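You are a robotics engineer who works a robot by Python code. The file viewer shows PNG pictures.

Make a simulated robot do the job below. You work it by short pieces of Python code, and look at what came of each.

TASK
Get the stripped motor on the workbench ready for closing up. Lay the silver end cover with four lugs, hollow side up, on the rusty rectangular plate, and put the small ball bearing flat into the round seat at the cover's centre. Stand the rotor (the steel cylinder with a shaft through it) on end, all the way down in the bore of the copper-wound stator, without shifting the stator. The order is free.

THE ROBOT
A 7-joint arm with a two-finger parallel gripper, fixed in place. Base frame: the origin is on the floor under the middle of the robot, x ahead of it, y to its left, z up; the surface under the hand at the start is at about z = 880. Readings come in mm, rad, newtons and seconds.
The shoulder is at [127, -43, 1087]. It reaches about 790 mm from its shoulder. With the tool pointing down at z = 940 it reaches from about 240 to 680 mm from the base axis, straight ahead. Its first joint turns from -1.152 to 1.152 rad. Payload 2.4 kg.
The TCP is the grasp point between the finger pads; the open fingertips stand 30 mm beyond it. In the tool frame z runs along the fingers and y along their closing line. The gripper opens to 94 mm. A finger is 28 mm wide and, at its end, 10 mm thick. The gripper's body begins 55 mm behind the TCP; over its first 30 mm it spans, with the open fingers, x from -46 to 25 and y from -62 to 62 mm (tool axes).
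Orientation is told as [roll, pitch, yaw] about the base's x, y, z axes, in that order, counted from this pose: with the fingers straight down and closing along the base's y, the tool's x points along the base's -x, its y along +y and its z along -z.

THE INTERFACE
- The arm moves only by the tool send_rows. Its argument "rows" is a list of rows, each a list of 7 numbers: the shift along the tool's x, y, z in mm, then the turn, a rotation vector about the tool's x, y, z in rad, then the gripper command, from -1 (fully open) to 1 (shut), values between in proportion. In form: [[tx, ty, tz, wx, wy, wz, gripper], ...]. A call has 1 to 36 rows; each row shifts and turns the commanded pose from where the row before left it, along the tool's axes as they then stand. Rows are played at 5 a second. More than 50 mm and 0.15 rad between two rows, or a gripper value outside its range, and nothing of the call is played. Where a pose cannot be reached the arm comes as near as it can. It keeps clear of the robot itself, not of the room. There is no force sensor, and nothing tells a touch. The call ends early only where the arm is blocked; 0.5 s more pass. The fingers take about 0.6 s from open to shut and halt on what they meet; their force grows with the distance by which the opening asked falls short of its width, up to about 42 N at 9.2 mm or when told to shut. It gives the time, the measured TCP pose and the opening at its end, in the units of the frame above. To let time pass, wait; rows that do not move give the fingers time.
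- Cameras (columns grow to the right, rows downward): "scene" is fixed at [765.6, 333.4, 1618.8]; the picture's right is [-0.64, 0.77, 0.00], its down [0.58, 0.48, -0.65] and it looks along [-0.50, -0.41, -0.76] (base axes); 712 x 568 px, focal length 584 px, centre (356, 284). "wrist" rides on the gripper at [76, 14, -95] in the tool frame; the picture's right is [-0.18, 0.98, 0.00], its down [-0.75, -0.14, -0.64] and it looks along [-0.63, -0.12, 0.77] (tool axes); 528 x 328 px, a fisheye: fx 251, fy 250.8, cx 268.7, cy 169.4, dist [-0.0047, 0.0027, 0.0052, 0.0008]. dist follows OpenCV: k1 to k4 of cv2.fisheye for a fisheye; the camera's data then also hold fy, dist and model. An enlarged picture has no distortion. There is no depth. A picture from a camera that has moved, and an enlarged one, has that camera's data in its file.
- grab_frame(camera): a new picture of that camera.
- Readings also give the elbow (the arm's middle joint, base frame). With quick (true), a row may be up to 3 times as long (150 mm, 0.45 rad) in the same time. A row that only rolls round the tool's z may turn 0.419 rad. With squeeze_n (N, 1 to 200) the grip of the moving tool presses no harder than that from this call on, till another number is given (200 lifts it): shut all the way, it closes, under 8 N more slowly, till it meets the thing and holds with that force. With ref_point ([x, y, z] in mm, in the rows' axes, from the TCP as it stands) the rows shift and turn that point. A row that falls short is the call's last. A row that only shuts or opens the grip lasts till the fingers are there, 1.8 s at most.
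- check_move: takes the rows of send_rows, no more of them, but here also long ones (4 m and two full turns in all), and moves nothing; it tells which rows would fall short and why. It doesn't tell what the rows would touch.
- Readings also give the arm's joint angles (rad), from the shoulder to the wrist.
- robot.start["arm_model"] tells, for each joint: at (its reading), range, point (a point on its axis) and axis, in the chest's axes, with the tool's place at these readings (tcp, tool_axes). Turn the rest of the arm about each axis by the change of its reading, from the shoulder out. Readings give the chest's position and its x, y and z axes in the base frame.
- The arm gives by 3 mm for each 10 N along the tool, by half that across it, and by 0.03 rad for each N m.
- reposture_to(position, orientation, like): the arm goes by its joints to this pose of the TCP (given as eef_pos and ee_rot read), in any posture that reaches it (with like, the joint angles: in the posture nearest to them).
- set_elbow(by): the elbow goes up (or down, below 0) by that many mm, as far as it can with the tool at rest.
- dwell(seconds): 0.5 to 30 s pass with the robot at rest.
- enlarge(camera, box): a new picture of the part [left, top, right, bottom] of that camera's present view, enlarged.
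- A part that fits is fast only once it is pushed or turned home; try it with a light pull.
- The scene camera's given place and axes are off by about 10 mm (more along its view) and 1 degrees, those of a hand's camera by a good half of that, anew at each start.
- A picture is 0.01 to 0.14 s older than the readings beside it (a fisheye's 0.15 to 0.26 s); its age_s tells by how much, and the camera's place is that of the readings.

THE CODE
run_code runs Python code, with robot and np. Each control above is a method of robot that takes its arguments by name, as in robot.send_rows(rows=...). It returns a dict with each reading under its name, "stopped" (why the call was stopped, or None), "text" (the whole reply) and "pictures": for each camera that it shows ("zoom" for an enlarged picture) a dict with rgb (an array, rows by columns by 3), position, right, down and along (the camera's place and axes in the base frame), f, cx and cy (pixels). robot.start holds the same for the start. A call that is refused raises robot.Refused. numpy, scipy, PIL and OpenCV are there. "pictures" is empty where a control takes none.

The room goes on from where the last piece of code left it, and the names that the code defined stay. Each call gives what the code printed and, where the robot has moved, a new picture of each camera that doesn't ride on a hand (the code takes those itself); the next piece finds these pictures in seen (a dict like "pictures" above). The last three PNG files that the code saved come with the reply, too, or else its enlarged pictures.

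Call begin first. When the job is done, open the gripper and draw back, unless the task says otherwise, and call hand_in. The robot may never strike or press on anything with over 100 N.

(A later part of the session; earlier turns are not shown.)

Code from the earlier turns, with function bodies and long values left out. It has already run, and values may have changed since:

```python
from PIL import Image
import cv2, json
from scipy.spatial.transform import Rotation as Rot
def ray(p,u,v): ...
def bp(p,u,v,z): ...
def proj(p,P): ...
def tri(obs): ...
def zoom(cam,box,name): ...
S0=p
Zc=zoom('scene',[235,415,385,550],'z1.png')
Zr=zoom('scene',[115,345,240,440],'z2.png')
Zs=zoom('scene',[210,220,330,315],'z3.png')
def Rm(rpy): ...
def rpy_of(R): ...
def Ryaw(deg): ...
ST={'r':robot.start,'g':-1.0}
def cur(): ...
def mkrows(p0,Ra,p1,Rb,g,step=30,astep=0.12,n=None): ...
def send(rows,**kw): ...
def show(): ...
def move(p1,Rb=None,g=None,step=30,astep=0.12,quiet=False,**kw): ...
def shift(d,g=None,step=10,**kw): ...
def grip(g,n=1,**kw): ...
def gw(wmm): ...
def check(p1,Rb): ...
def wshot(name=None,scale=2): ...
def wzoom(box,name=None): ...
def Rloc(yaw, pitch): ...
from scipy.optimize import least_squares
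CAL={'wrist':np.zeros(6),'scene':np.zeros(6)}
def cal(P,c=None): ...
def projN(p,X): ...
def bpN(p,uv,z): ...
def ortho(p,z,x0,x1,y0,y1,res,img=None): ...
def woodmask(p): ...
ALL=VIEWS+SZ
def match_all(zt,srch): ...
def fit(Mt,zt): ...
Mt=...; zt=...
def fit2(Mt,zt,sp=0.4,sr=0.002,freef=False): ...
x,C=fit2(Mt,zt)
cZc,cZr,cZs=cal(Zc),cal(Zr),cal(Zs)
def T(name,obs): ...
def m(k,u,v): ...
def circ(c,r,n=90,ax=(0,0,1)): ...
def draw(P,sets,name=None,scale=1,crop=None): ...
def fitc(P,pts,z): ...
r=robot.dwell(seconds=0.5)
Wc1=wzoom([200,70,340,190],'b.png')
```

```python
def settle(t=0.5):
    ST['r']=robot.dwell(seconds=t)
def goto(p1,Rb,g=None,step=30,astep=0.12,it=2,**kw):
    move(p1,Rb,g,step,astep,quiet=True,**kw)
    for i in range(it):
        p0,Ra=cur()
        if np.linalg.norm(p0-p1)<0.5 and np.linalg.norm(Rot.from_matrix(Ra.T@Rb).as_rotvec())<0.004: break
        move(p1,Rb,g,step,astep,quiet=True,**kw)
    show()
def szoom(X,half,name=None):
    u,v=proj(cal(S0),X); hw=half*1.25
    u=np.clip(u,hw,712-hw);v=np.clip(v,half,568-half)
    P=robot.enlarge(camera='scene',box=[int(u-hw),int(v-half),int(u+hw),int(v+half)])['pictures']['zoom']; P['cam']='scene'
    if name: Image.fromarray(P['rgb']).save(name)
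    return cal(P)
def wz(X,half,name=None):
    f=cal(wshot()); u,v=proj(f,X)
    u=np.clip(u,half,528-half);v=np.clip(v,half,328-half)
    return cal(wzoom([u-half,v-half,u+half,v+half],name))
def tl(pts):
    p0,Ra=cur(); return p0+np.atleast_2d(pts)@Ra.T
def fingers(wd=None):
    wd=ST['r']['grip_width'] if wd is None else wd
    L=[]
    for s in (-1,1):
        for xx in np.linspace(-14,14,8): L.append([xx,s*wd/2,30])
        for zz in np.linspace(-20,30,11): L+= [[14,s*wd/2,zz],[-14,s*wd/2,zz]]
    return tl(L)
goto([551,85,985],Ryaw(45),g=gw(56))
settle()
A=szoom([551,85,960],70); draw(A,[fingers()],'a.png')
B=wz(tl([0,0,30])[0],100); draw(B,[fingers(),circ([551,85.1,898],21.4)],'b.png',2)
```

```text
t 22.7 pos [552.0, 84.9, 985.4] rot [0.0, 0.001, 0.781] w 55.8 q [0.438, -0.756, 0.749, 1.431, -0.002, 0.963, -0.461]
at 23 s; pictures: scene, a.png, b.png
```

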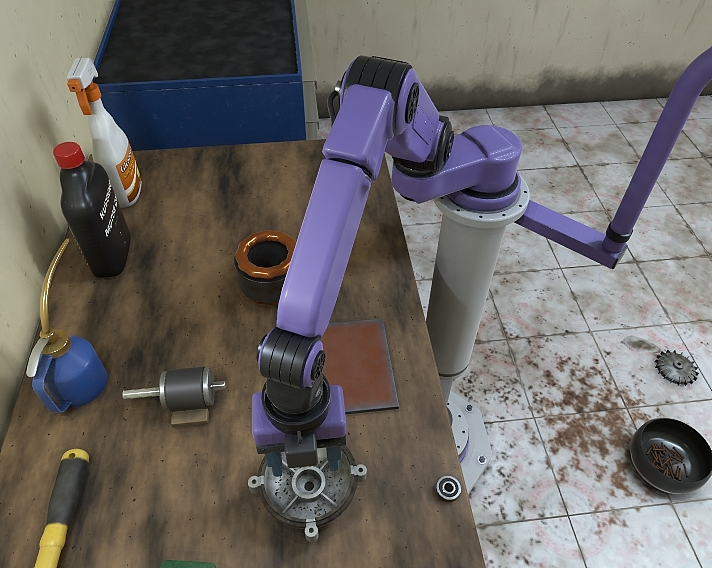

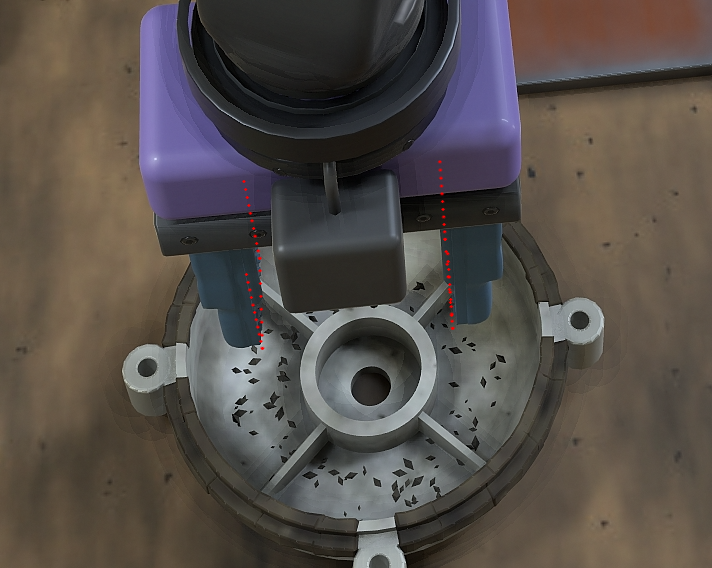

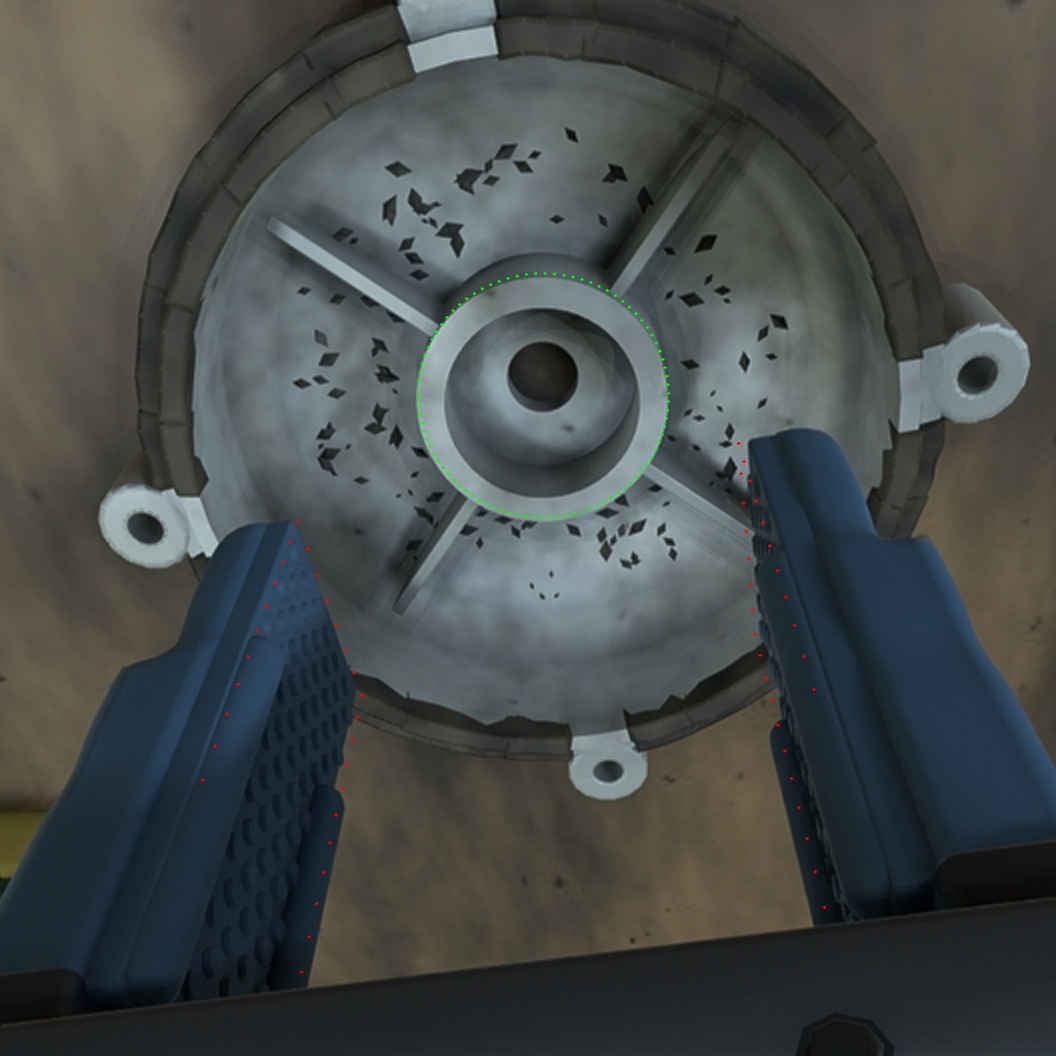

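```python
def samp(P,X):
    g=cv2.cvtColor(P['rgb'],cv2.COLOR_RGB2GRAY).astype(np.float32); g=np.log(g+10)
    g=cv2.GaussianBlur(g,(0,0),1)-cv2.GaussianBlur(g,(0,0),6)
    uv=projN(P,X).astype(np.float32); return cv2.remap(g,uv[None,:,0],uv[None,:,1],cv2.INTER_LINEAR)[0]
for r in (25,28,31,34,37,40,44):
    best=[]
    for z in np.arange(880,905,0.5):
        X=np.vstack([circ([551,85.1,z],r+d,400) for d in (-1,0,1)])
        ang=np.degrees(np.arctan2(X[:,1]-85.1,X[:,0]-551))%90; X=X[(ang>15)&(ang<75)]
        best.append((np.corrcoef(samp(cZc,X),samp(cal(Wc1),X))[0,1].round(2),z))
    print(r,max(best))
```

```text
25 (np.float64(0.27), np.float64(886.0))
28 (np.float64(0.77), np.float64(886.0))
31 (np.float64(0.88), np.float64(886.5))
34 (np.float64(0.88), np.float64(887.0))
37 (np.float64(0.87), np.float64(888.0))
40 (np.float64(0.82), np.float64(888.5))
44 (np.float64(0.51), np.float64(889.5))
at 23 s; pictures: none, as the robot has not moved
```

```python
goto([551,85.1,940],Ryaw(45),g=gw(52),step=15)
goto([551,85.1,920.3],Ryaw(45),step=6)
settle()
B=wz(tl([0,0,30])[0],80); draw(B,[fingers(),circ([551,85.1,898],21.4)],'b.png',2)
```

```text
t 25.3 pos [553.4, 83.1, 939.6] rot [0.0, -0.007, 0.783] w 52.2 q [0.442, -0.756, 0.834, 1.456, 0.003, 0.845, -0.473]
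t 27.4 pos [548.8, 84.2, 920.0] rot [0.0, 0.005, 0.784] w 52.2 q [0.435, -0.754, 0.876, 1.466, -0.002, 0.803, -0.464]
at 28 s; pictures: scene, b.png
```

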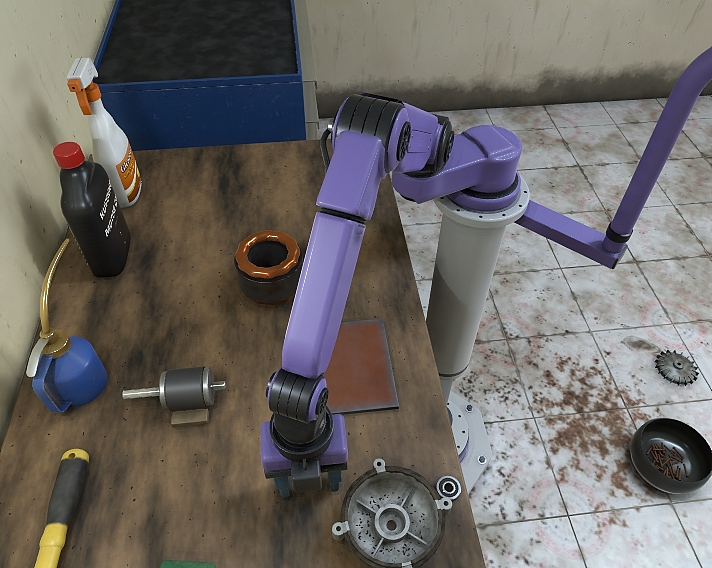

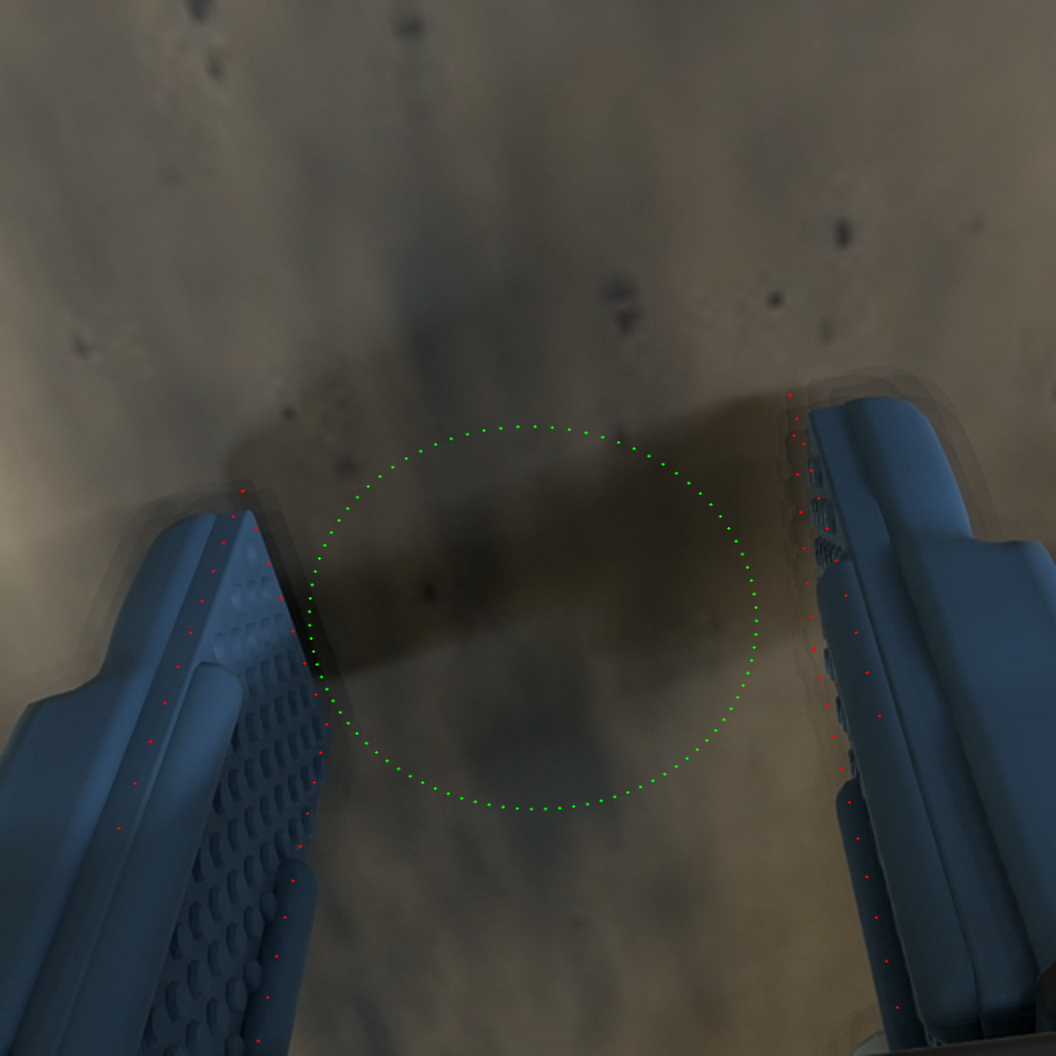

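```python
show()
move([551,85,1010],Ryaw(45),step=20); settle(); show(); settle(); show()
Zc2=szoom([510,200,900],75,'a.png')
wshot('b.png')
```

```text
t 27.9 pos [548.9, 84.3, 920.1] rot [0.0, 0.005, 0.784] w 52.2 q [0.435, -0.756, 0.876, 1.464, -0.002, 0.803, -0.464]
t 29.4 pos [550.2, 85.1, 1011.3] rot [-0.001, -0.005, 0.786] w 52.2 q [0.412, -0.724, 0.689, 1.433, 0.002, 1.016, -0.475]
t 29.9 pos [550.1, 85.5, 1011.2] rot [-0.001, -0.005, 0.786] w 52.2 q [0.412, -0.724, 0.689, 1.433, 0.002, 1.014, -0.475]
t 30.4 pos [550.2, 85.5, 1011.1] rot [-0.001, -0.005, 0.786] w 52.2 q [0.412, -0.724, 0.689, 1.433, 0.002, 1.014, -0.475]
at 30 s; pictures: scene, a.png, b.png
```

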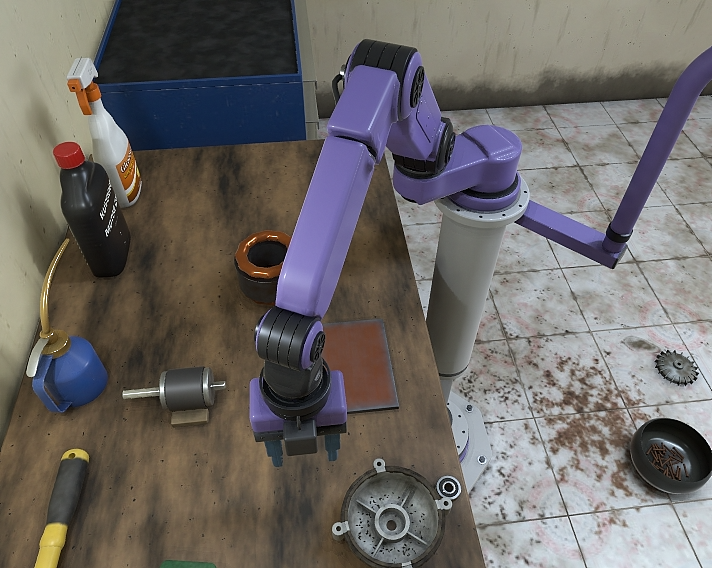

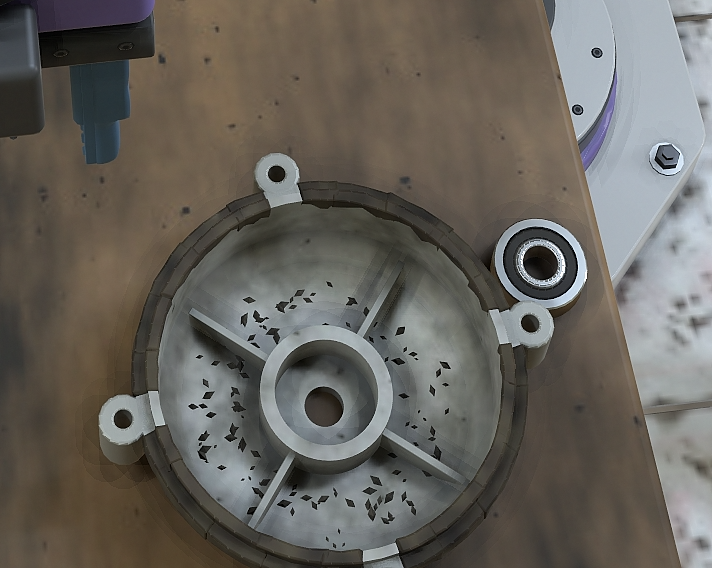

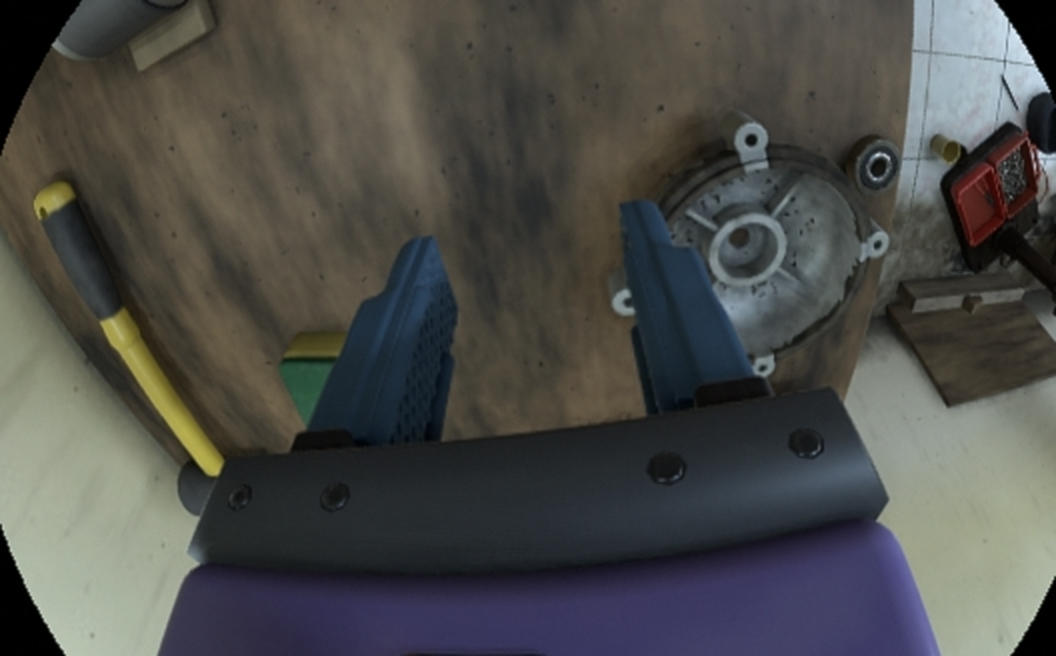

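```python
L=np.array([bp(Zc2,u,v,917.3) for u,v in [(276,174),(530,323),(122,419)]]);print(L)
cc=(L[1]+L[2])/2; print(cc, fitc(Zc2,[(260,392),(392,392),(326,324),(326,460)],898))
lugdir=np.degrees(np.arctan2(*(L[1]-L[2])[[1,0]])); print('lugdir',lugdir)
yawc=lugdir-90; print(yawc)
tgt=np.array([cc[0],cc[1],990])
move(tgt,Ryaw(yawc),step=20); settle(); show()
for d in ([0,0,0],[1,0,0],[1,0,0],[1,0,0],[-1,0,0],[-1,0,0],[-1,0,0],[0,1,0],[0,1,0],[0,-1,0],[0,-1,0]):
    p0,Ra=cur(); send([[*(Ra.T@d),0,0,0,ST['g']]]); print(d,cur()[0]-tgt,np.array(ST['r']['ee_rot'])*1000)
```

```text
[[482.97 145.78 917.3 ]
 [472.2  239.86 917.3 ]
 [577.04 156.17 917.3 ]]
[524.62 198.02 917.3 ] (array([524.32, 197.87,  21.48]), np.float64(0.11))
lugdir 141.39998807963525
51.39998807963525
t 32.0 pos [526.0, 197.8, 990.2] rot [0.002, -0.002, 0.893] w 52.2 q [0.293, -0.827, 0.77, 1.372, 0.005, 0.998, -0.361]
t 32.5 pos [525.9, 197.5, 990.2] rot [0.001, -0.003, 0.891] w 52.2 q [0.293, -0.829, 0.77, 1.374, 0.002, 0.997, -0.358]
[0, 0, 0] [ 1.38 -0.52  0.2 ] [  1.  -3. 891.]
[1, 0, 0] [ 2.48 -1.72 -1.6 ] [  1.  -3. 891.]
[1, 0, 0] [3.78 0.18 0.1 ] [  1.  -3. 891.]
[1, 0, 0] [ 4.98  0.08 -0.3 ] [  1.  -3. 891.]
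[-1, 0, 0] [4.08 0.48 0.  ] [  1.  -3. 891.]
[-1, 0, 0] [ 2.88 -0.12  0.6 ] [  1.  -3. 891.]
[-1, 0, 0] [ 2.88 -0.22  0.6 ] [  1.  -3. 891.]
[0, 1, 0] [2.38 0.38 0.6 ] [  1.  -3. 891.]
[0, 1, 0] [1.58 2.48 0.7 ] [  1.  -3. 891.]
[0, -1, 0] [ 3.18  0.08 -0.6 ] [  1.  -3. 891.]
[0, -1, 0] [ 1.38 -1.32  0.8 ] [  1.  -3. 891.]
at 37 s; pictures: scene
```

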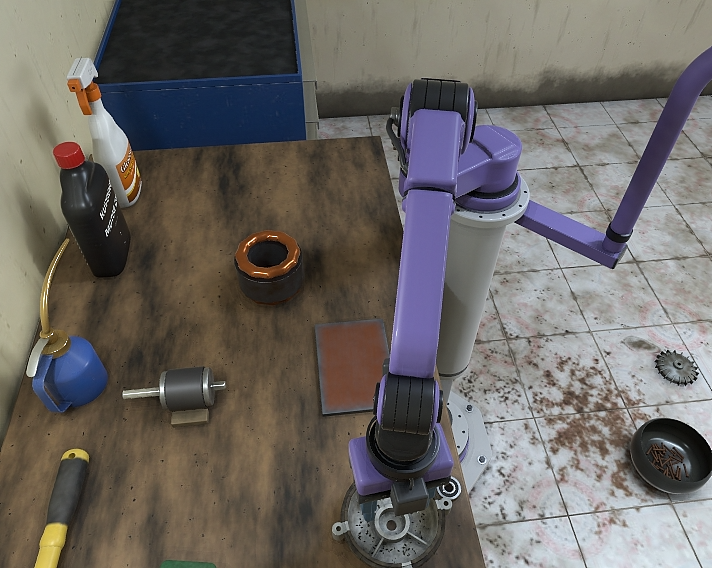

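```python
CMD={'p':tgt+np.array([2.0,-0.38,0.1]),'R':cur()[1]}
LOG=[]
def sendc(rows,**kw):
    for i in range(0,len(rows),36):
        ch=rows[i:i+36]
        r=robot.send_rows(rows=ch,**kw); ST['r']=r; ST['g']=ch[-1][6]
        for w_ in ch:
            CMD['p']=CMD['p']+CMD['R']@np.array(w_[:3]); CMD['R']=CMD['R']@Rot.from_rotvec(w_[3:6]).as_matrix()
        if r['stopped']:
            print('STOPPED',r['stopped'],r['text']); CMD['p'],CMD['R']=cur(); raise RuntimeError('stopped')
    p0,Ra=cur(); LOG.append(np.r_[p0-CMD['p'],Rot.from_matrix(Ra@CMD['R'].T).as_rotvec()*1000])
    return r
send=sendc
def go(p1,Rb=None,g=None,step=25,astep=0.1,quiet=False,ease=True,**kw):
    if Rb is None: Rb=CMD['R']
    if g is None: g=ST['g']
    p1=np.array(p1,float); p0=CMD['p'];Ra=CMD['R']
    rv=Rot.from_matrix(Ra.T@Rb).as_rotvec()
    n=int(max(1,np.ceil(np.linalg.norm(p1-p0)/step),np.ceil(np.linalg.norm(rv)/astep)))
    wts=np.ones(n)
    if ease and n>=3: wts=np.r_[0.3,0.7,np.ones(n-2),0.7,0.3]
    s=np.r_[0,np.cumsum(wts)/wts.sum()]; rows=[]
    for a_,b_ in zip(s[:-1],s[1:]):
        R=Ra@Rot.from_rotvec(rv*a_).as_matrix()
        rows.append([*map(float,R.T@((p1-p0)*(b_-a_))),*map(float,rv*(b_-a_)),float(g)])
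    r=sendc(rows,**kw)
    if not quiet: print('cmd',CMD['p'],'err',LOG[-1],'w',r['grip_width'],'t',r['time'])
    return r
def rel(d,**kw): return go(CMD['p']+np.array(d,float),**kw)
def recal(n):
    e=np.mean(LOG[-n:],0); CMD['p']=CMD['p']+e[:3]; CMD['R']=Rot.from_rotvec(e[3:]/1000).as_matrix()@CMD['R']; print('recal',e); LOG.clear()
cc=np.array([524.5,197.95,0])
for dz,dy in ((985,3),(980,-3),(975,2),(970,-2),(965,0)):
    go([cc[0],cc[1],dz],Ryaw(yawc+dy))
recal(5)
go([cc[0],cc[1],955],Ryaw(yawc))
B=wz(tl([0,0,40])[0],90); draw(B,[fingers(),circ([cc[0],cc[1],898],21.4)],'b.png',2)
```

```text
cmd [524.5  197.95 985.  ] err [ 0.   -0.65 -0.9  -1.87  2.55  6.54] w 52.2 t 37.8
cmd [524.5  197.95 980.  ] err [ 0.   -0.95  0.8  -1.67  4.15  3.26] w 52.2 t 38.4
cmd [524.5  197.95 975.  ] err [-0.4  -1.85 -0.5  -2.82  4.59  0.99] w 52.2 t 39.0
cmd [524.5  197.95 970.  ] err [ 0.   -0.35  0.3  -3.26  5.42  1.8 ] w 52.2 t 39.5
cmd [524.5  197.95 965.  ] err [-1.8  -0.75 -0.8  -2.34  1.87 -0.1 ] w 52.2 t 40.2
recal [-0.44 -0.91 -0.22 -2.39  3.72  2.5 ]
cmd [524.5  197.95 955.  ] err [-0.7   1.25 -0.1   3.29 -3.9   2.9 ] w 52.2 t 40.8
at 41 s; pictures: scene, b.png
```

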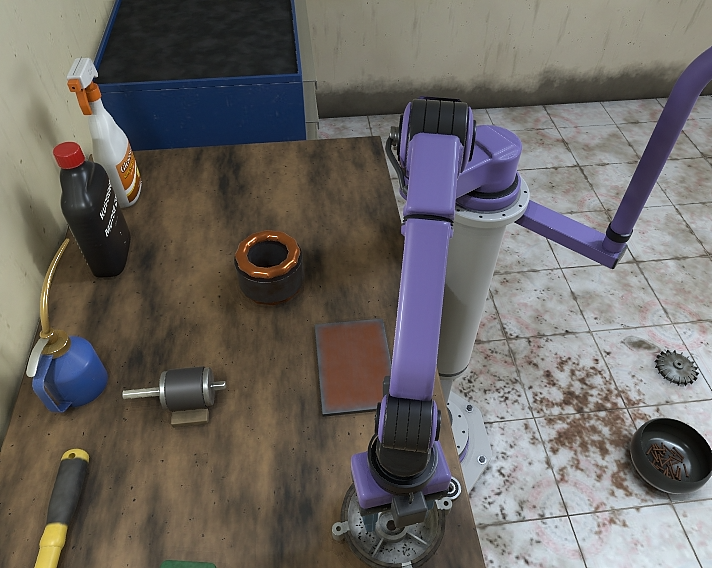

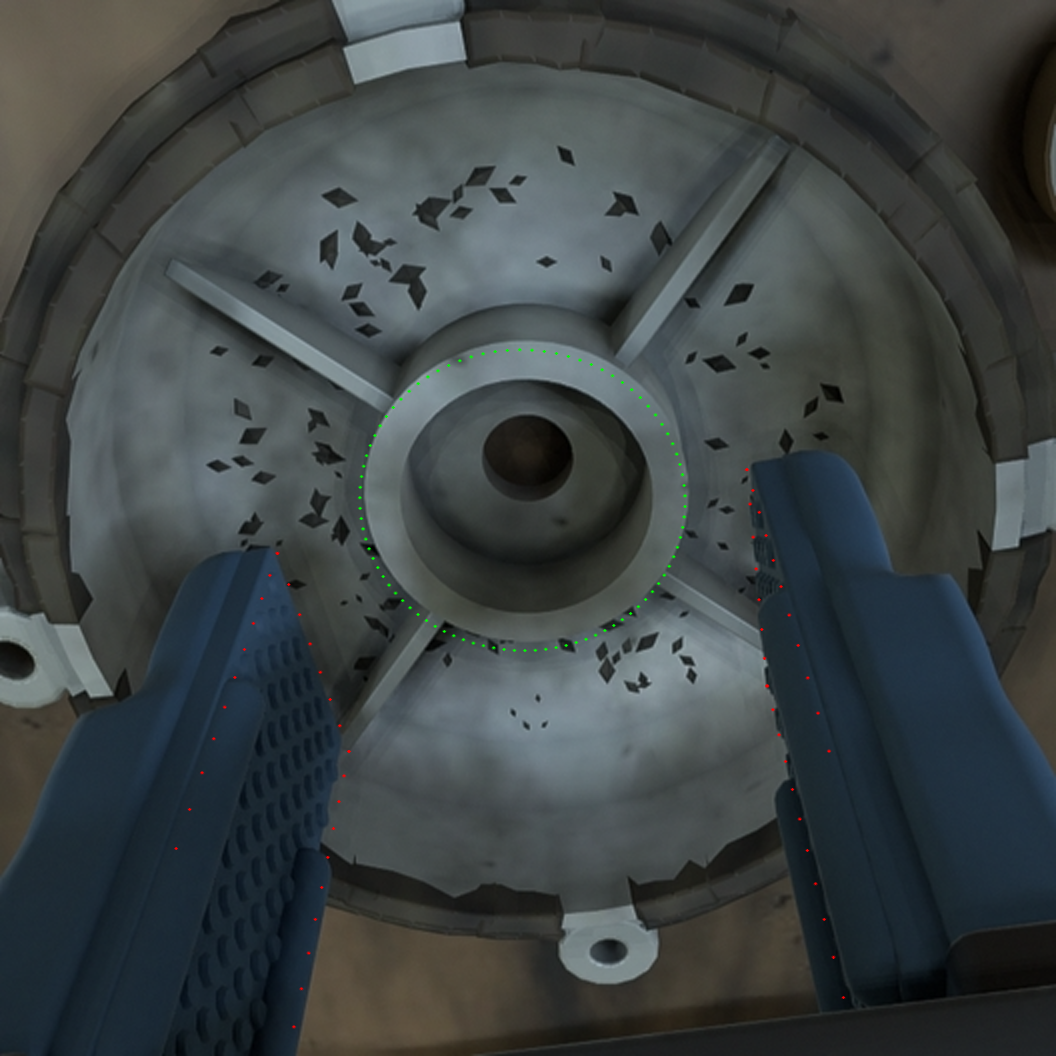

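```python
go([cc[0],cc[1],932],step=8)
go([cc[0],cc[1],920.3],step=4)
B=wz(tl([0,0,25])[0],90); draw(B,[fingers(),circ([cc[0],cc[1],898],21.4)],'b.png',2)
```

```text
cmd [524.5  197.95 932.  ] err [ 0.9   0.65  0.1   3.29 -3.9   2.9 ] w 52.2 t 42.0
cmd [524.5  197.95 920.3 ] err [-0.6  -0.05  1.6   1.72 -2.65  2.9 ] w 52.2 t 43.2
at 43 s; pictures: scene, b.png
```

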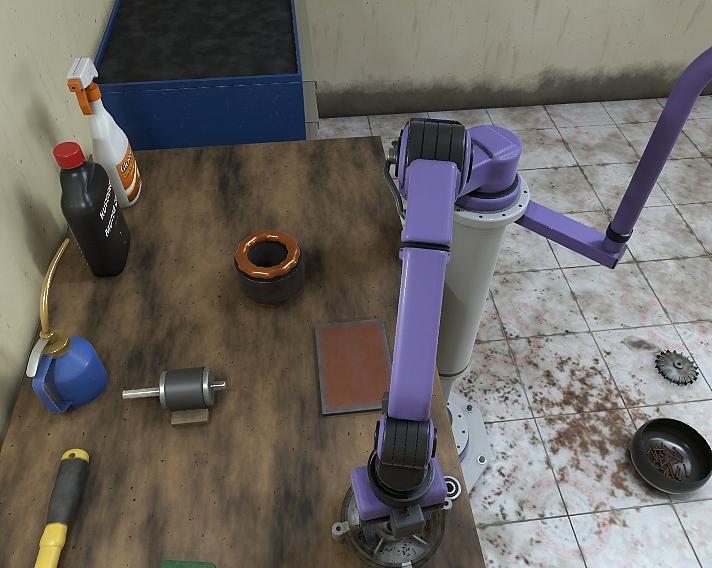

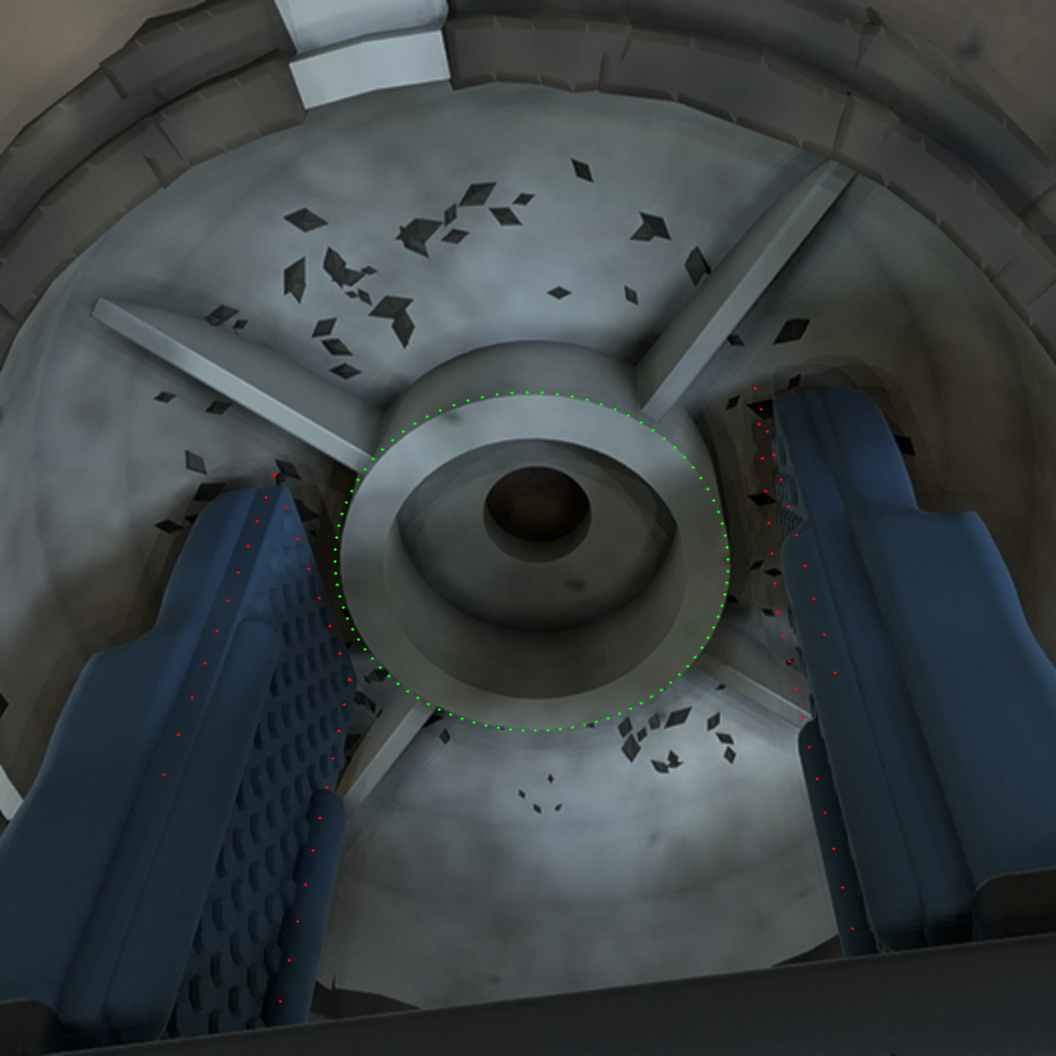

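```python
grip(1,n=1,squeeze_n=40); settle(0.5); show()
G1=wzoom([170,40,370,240],'a.png')
rel([0,0,25],step=6)
G2=wzoom([170,40,370,240],'b.png')
```

```text
t 44.4 pos [523.9, 197.9, 922.1] rot [-0.001, -0.005, 0.9] w 42.5 q [0.286, -0.826, 0.899, 1.414, 0.002, 0.824, -0.361]
t 44.9 pos [523.9, 197.9, 922.1] rot [0.001, -0.006, 0.898] w 42.5 q [0.286, -0.826, 0.899, 1.414, 0.002, 0.824, -0.361]
cmd [524.5  197.95 945.3 ] err [-0.1   0.85 -0.2   3.29 -3.9   1.9 ] w 42.5 t 46.5
at 47 s; pictures: scene, a.png, b.png
```

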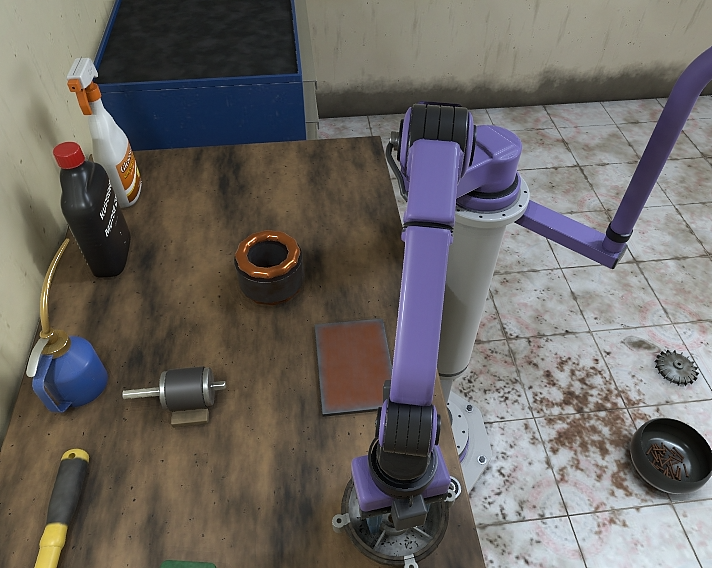

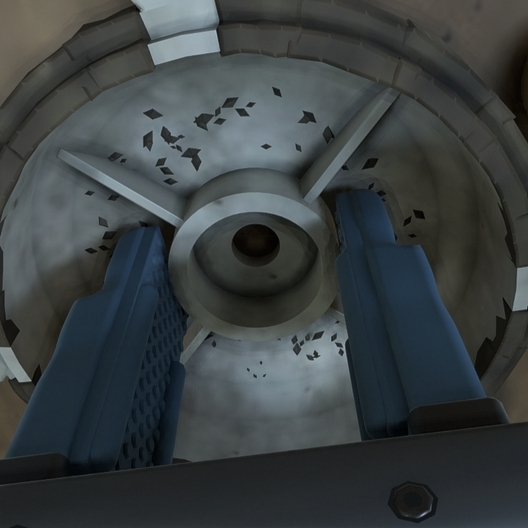

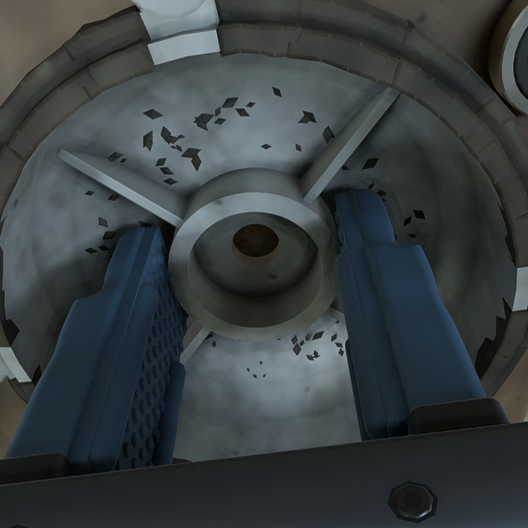

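```python
rel([0,0,30],step=12)
pc=np.array([367.6,14.9])
go([pc[0],pc[1],975],Ryaw(0),step=20,astep=0.08)
go([pc[0],pc[1],945],step=10)
G3=wzoom([170,40,370,240],'b.png')
A=szoom([pc[0],pc[1],900],70); draw(A,[np.array([[350,-79.3,887],[273.6,-2.4,887],[384.6,109,887],[462,32.5,887]])],'a.png')
```

```text
cmd [524.5  197.95 975.3 ] err [-0.8   1.85  0.4   3.29 -3.9   1.9 ] w 42.5 t 47.9
cmd [367.6  14.9 975. ] err [-0.5   1.2   0.4  -2.01 -2.99 -5.  ] w 42.5 t 51.3
cmd [367.6  14.9 945. ] err [ 1.    0.5   0.7  -1.01 -3.   -5.  ] w 42.5 t 52.6
at 53 s; pictures: scene, b.png, a.png
```

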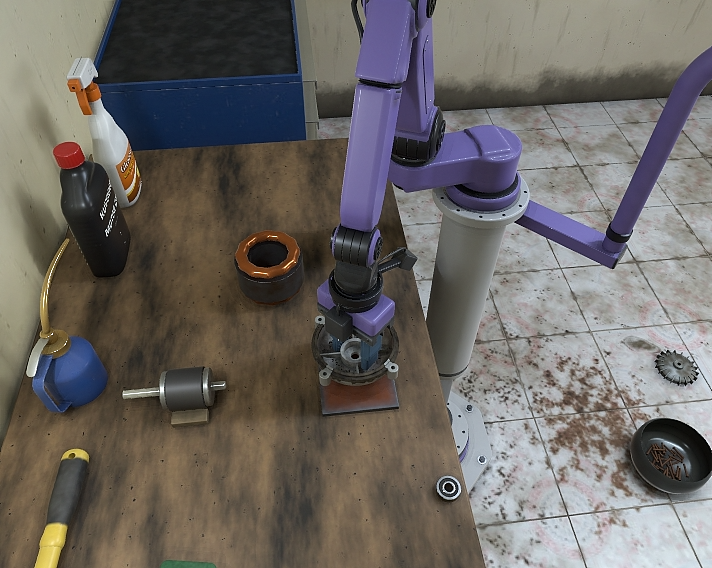

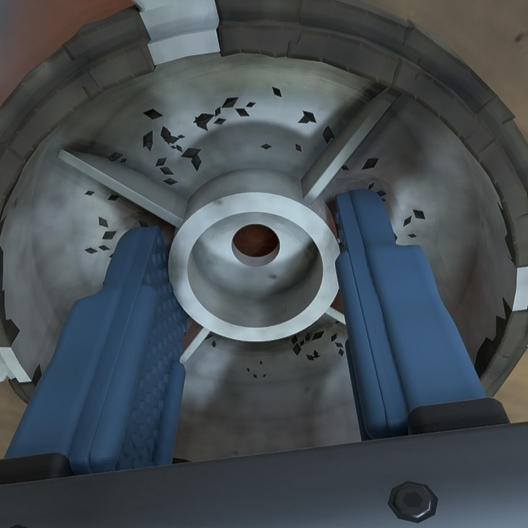

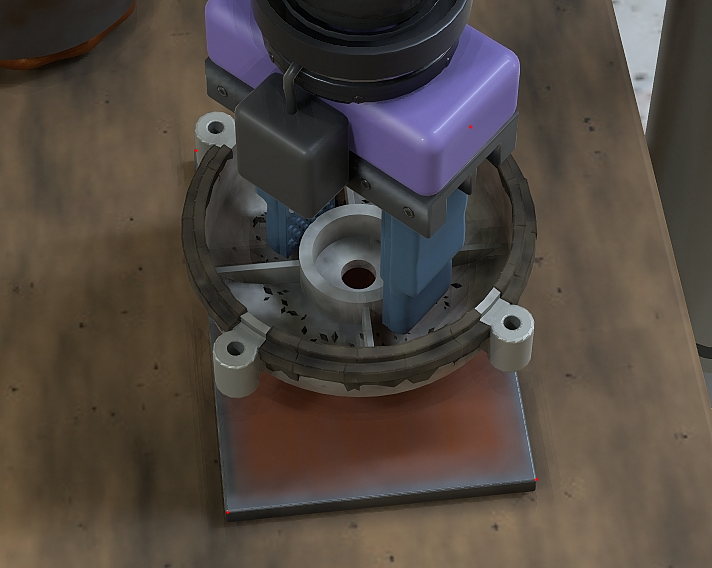

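```python
go([pc[0],pc[1],931],step=5)
go([pc[0],pc[1],927.0],step=1.5)
grip(gw(52),n=3)
go([pc[0],pc[1],965],step=10)
Hc=wzoom([190,40,340,190],'b.png')
go([441,200,1000],Ryaw(0),g=gw(52))
Zc3=szoom([pc[0],pc[1],900],60,'a.png')
```

```text
cmd [367.6  14.9 931. ] err [-0.1   1.3  -0.2  -1.01 -3.   -5.  ] w 42.5 t 53.8
cmd [367.6  14.9 927. ] err [ 1.    1.9   1.4  -1.01 -3.   -5.  ] w 42.5 t 54.9
t 56.1 pos [366.6, 15.4, 927.1] rot [-0.001, -0.003, -0.005] w 52.4 q [0.642, -0.995, 0.476, 2.302, -0.003, 0.36, 0.36]
cmd [367.6  14.9 965. ] err [ 1.2   0.7   0.5  -1.01 -5.   -5.  ] w 52.4 t 57.6
cmd [ 441.  200. 1000.] err [-0.7   2.6  -0.3  -2.01 -2.99 -5.  ] w 52.4 t 60.2
at 60 s; pictures: scene, b.png, a.png
```

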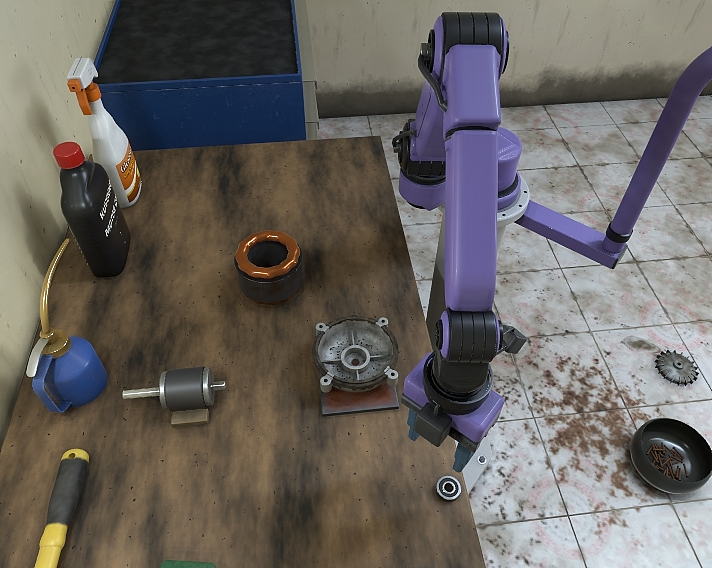

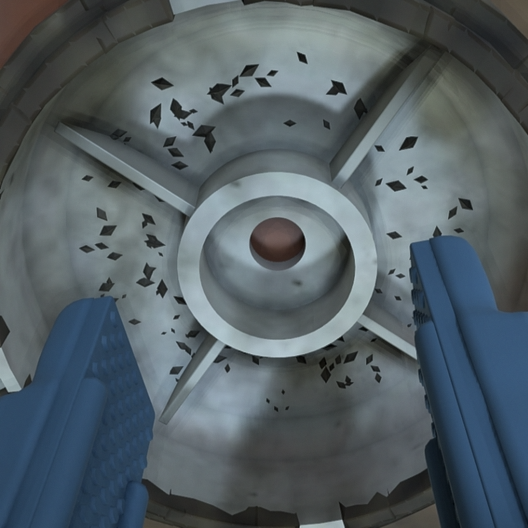

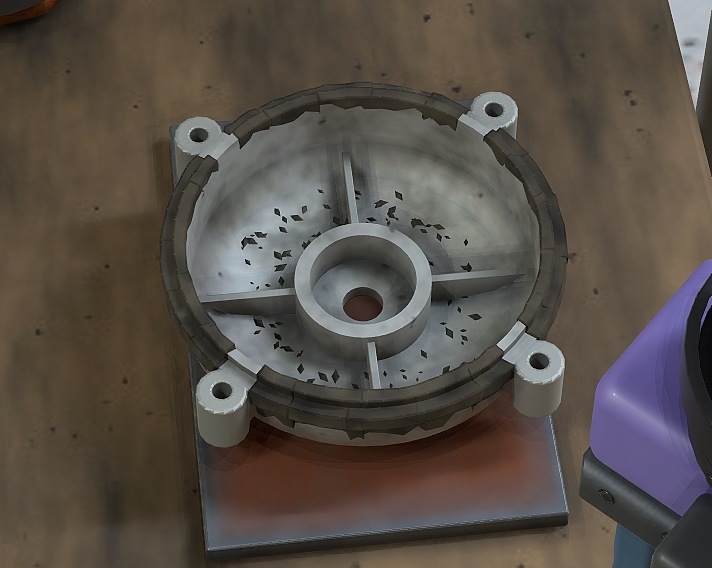

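```python
recal(13)
def edgefit(P,c,r,ax=(0,0,1),sign=0,srch=1.2,angmask=None,n=120,free='xyr',img=None):
    # fit a circle (centre c, radius r) to the strongest radial edge
    g=cv2.GaussianBlur(cv2.cvtColor(P['rgb'],cv2.COLOR_RGB2GRAY).astype(np.float32) if img is None else img,(0,0),0.8)
    c=np.array(c,float)
    for it in range(3):
        ds=np.linspace(-srch,srch,49); t=np.linspace(0,2*np.pi,n,endpoint=False)
        U=np.stack([np.cos(t),np.sin(t),0*t],1)
        X=c+(r+ds)[None,:,None]*U[:,None,:]
        uv=projN(P,X).astype(np.float32); v=cv2.remap(g,uv[...,0],uv[...,1],cv2.INTER_CUBIC)
        d=np.gradient(v,axis=1); d=np.abs(d) if sign==0 else d*sign
        k=d.argmax(1); ok=(k>0)&(k<48)&(d.max(1)>0.25*np.median(d.max(1)))
        if angmask is not None: ok&=angmask(np.degrees(t))
        pts=X[np.arange(n),k][ok]
        if free=='xyr':
            s=least_squares(lambda a:np.linalg.norm(pts[:,:2]-a[:2],axis=1)-a[2],[c[0],c[1],r],loss='cauchy',f_scale=0.1); c[:2]=s.x[:2]; r=s.x[2]
        else:
            s=least_squares(lambda a:np.linalg.norm(pts[:,:2]-a[:2],axis=1)-r,[c[0],c[1]],loss='cauchy',f_scale=0.1); c[:2]=s.x[:2]
    return c,round(float(r),2),round(float(np.median(abs(s.fun))),3),int(ok.sum())
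h0=bp(Zc3,363,280,905); print(h0)
for nm,P in (('scene',Zc3),('wrist',cal(Hc))):
    print(nm,edgefit(P,h0,21.4,sign=-1,srch=1.5),edgefit(P,h0,16.8,sign=1,srch=1.5))
bc=np.array([441.2,228.6,889.])
go([bc[0],bc[1],950],Ryaw(0),g=gw(46))
Bb=wz(bc,45); draw(Bb,[fingers(),circ(bc,15.8)],'b.png',2)
Bs=szoom(bc,48); draw(Bs,[fingers(),circ(bc,15.8)],'a.png',1)
```

```text
recal [-0.08  1.02  0.48  0.7  -3.47 -1.51]
[367.39  16.31 905.  ]
scene (array([367.1 ,  15.91, 905.  ]), 21.53, 0.051, 119) (array([367.09,  15.95, 905.  ]), 16.76, 0.057, 117)
wrist (array([369.87,  16.46, 905.  ]), 21.94, 0.055, 120) (array([369.84,  16.44, 905.  ]), 17.1, 0.059, 120)
cmd [441.2 228.6 950. ] err [-0.2 -0.2  0.3 -2.  -2.   2. ] w 46.4 t 61.7
at 62 s; pictures: scene, b.png, a.png
```

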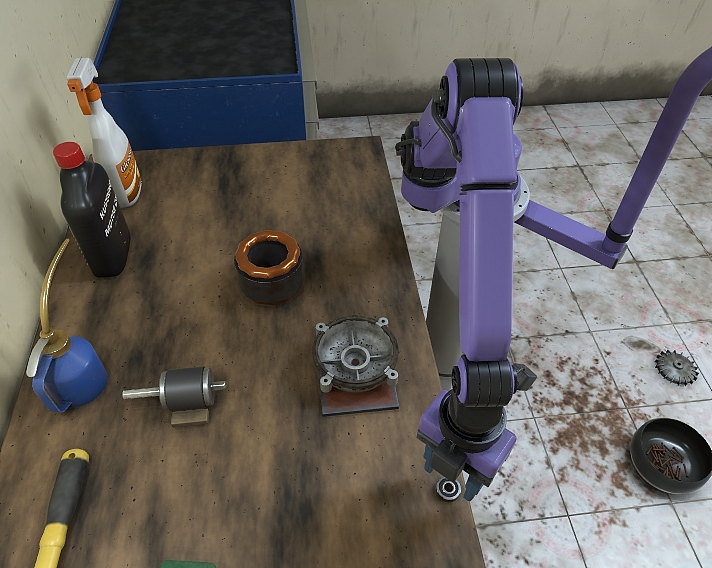

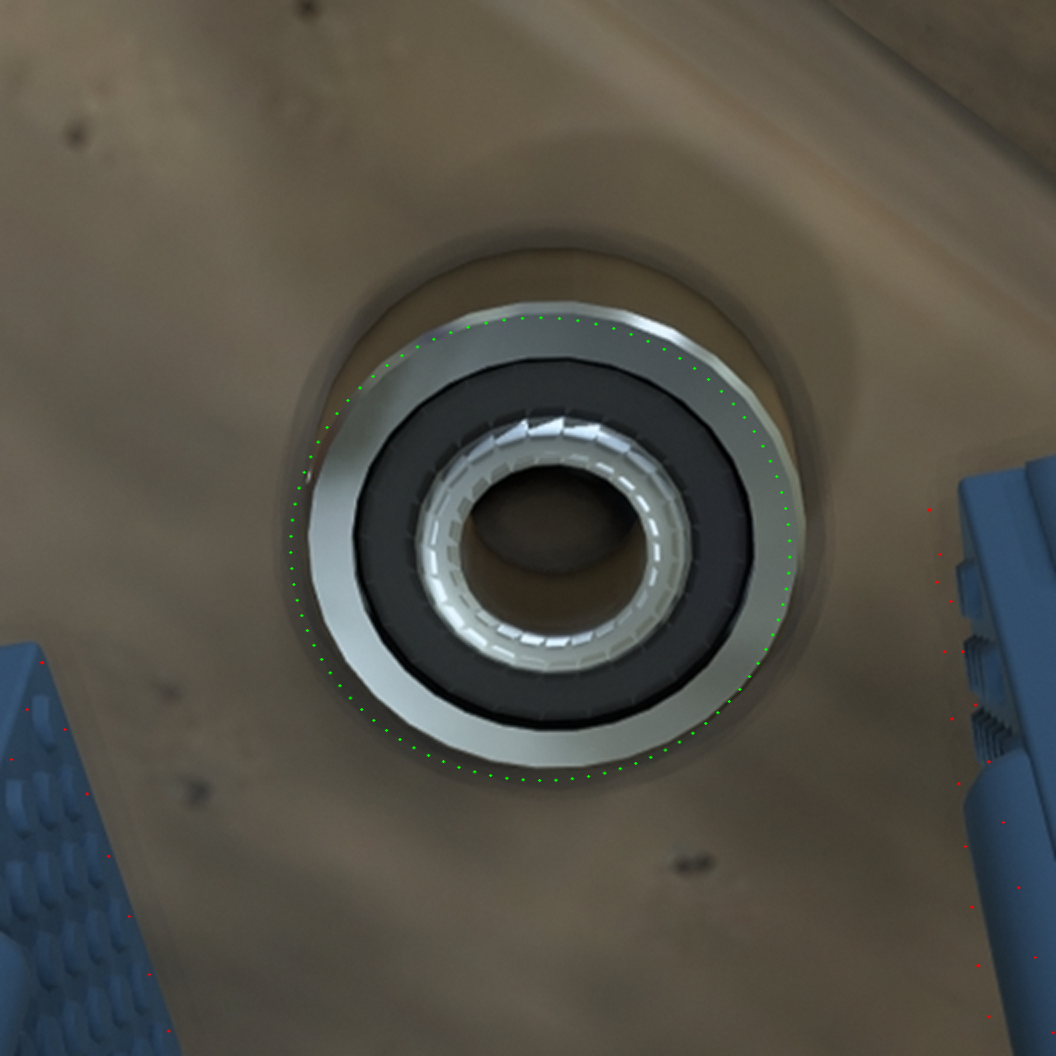

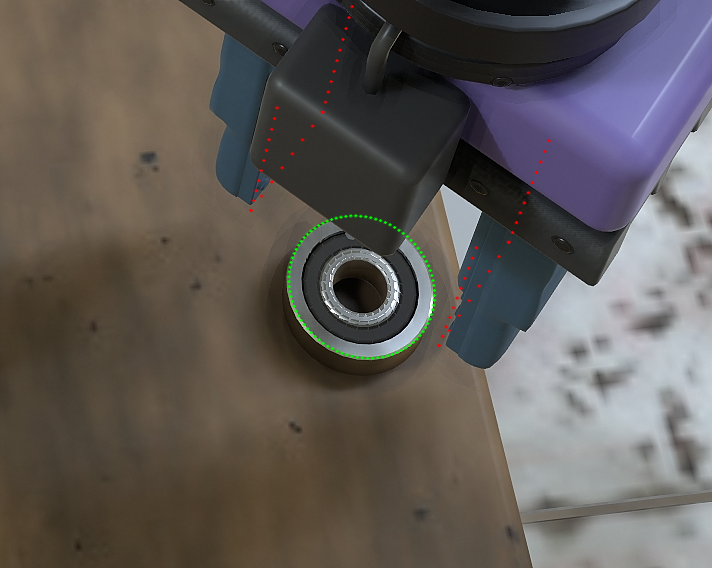

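```python
def wz(X,half,name=None,usecmd=False):
    settle(0.5)
    f=cal(wshot()); u,v=proj(f,X)
    u=np.clip(u,half,528-half);v=np.clip(v,half,328-half)
    return cal(wzoom([u-half,v-half,u+half,v+half],name))
def totool(P):
    # camera in tool frame
    Q=dict(P); p0,Ra=P['tp'],P['tR']
    Q['position']=Ra.T@(P['position']-p0)
    for k in ('right','down','along'): Q[k]=Ra.T@P[k]
    return Q
def atcmd(P):
    Q=totool(P); Q['position']=CMD['p']+CMD['R']@Q['position']
    for k in ('right','down','along'): Q[k]=CMD['R']@Q[k]
    return Q
print('scene',edgefit(Bs,bc,12.7,sign=1,angmask=lambda a:(a<120)|(a>300)))
Bb=wz(bc,45); print(totool(Bb)['position'])
print('wrist',edgefit(Bb,bc,12.7,sign=1,srch=1.5),edgefit(atcmd(Bb),bc,12.7,sign=1,srch=1.5))
go([bc[0],bc[1],928],step=8)
Bb=wz(bc,55); print(totool(Bb)['position'])
print('wrist',edgefit(Bb,bc,12.7,sign=1,srch=1.5),edgefit(atcmd(Bb),bc,12.7,sign=1,srch=1.5))
draw(atcmd(Bb),[fingers(),circ(bc,15.6),circ(bc-[0,0,9],15.6)],'b.png',2)
```

```text
scene (array([441.49, 228.41, 889.  ]), 12.71, 0.035, 60)
[ 74.99  16.34 -97.08]
wrist (array([441.01, 229.12, 889.  ]), 12.7, 0.003, 120) (array([440.74, 229.77, 889.  ]), 12.68, 0.004, 120)
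cmd [441.2 228.6 928. ] err [-0.9 -0.1 -0.3 -2.  -2.   2. ] w 46.4 t 63.4
[ 73.29  16.13 -97.98]
wrist (array([442.17, 228.74, 889.  ]), 12.79, 0.006, 120) (array([442.94, 228.91, 889.  ]), 12.79, 0.003, 120)
at 64 s; pictures: scene, b.png
```

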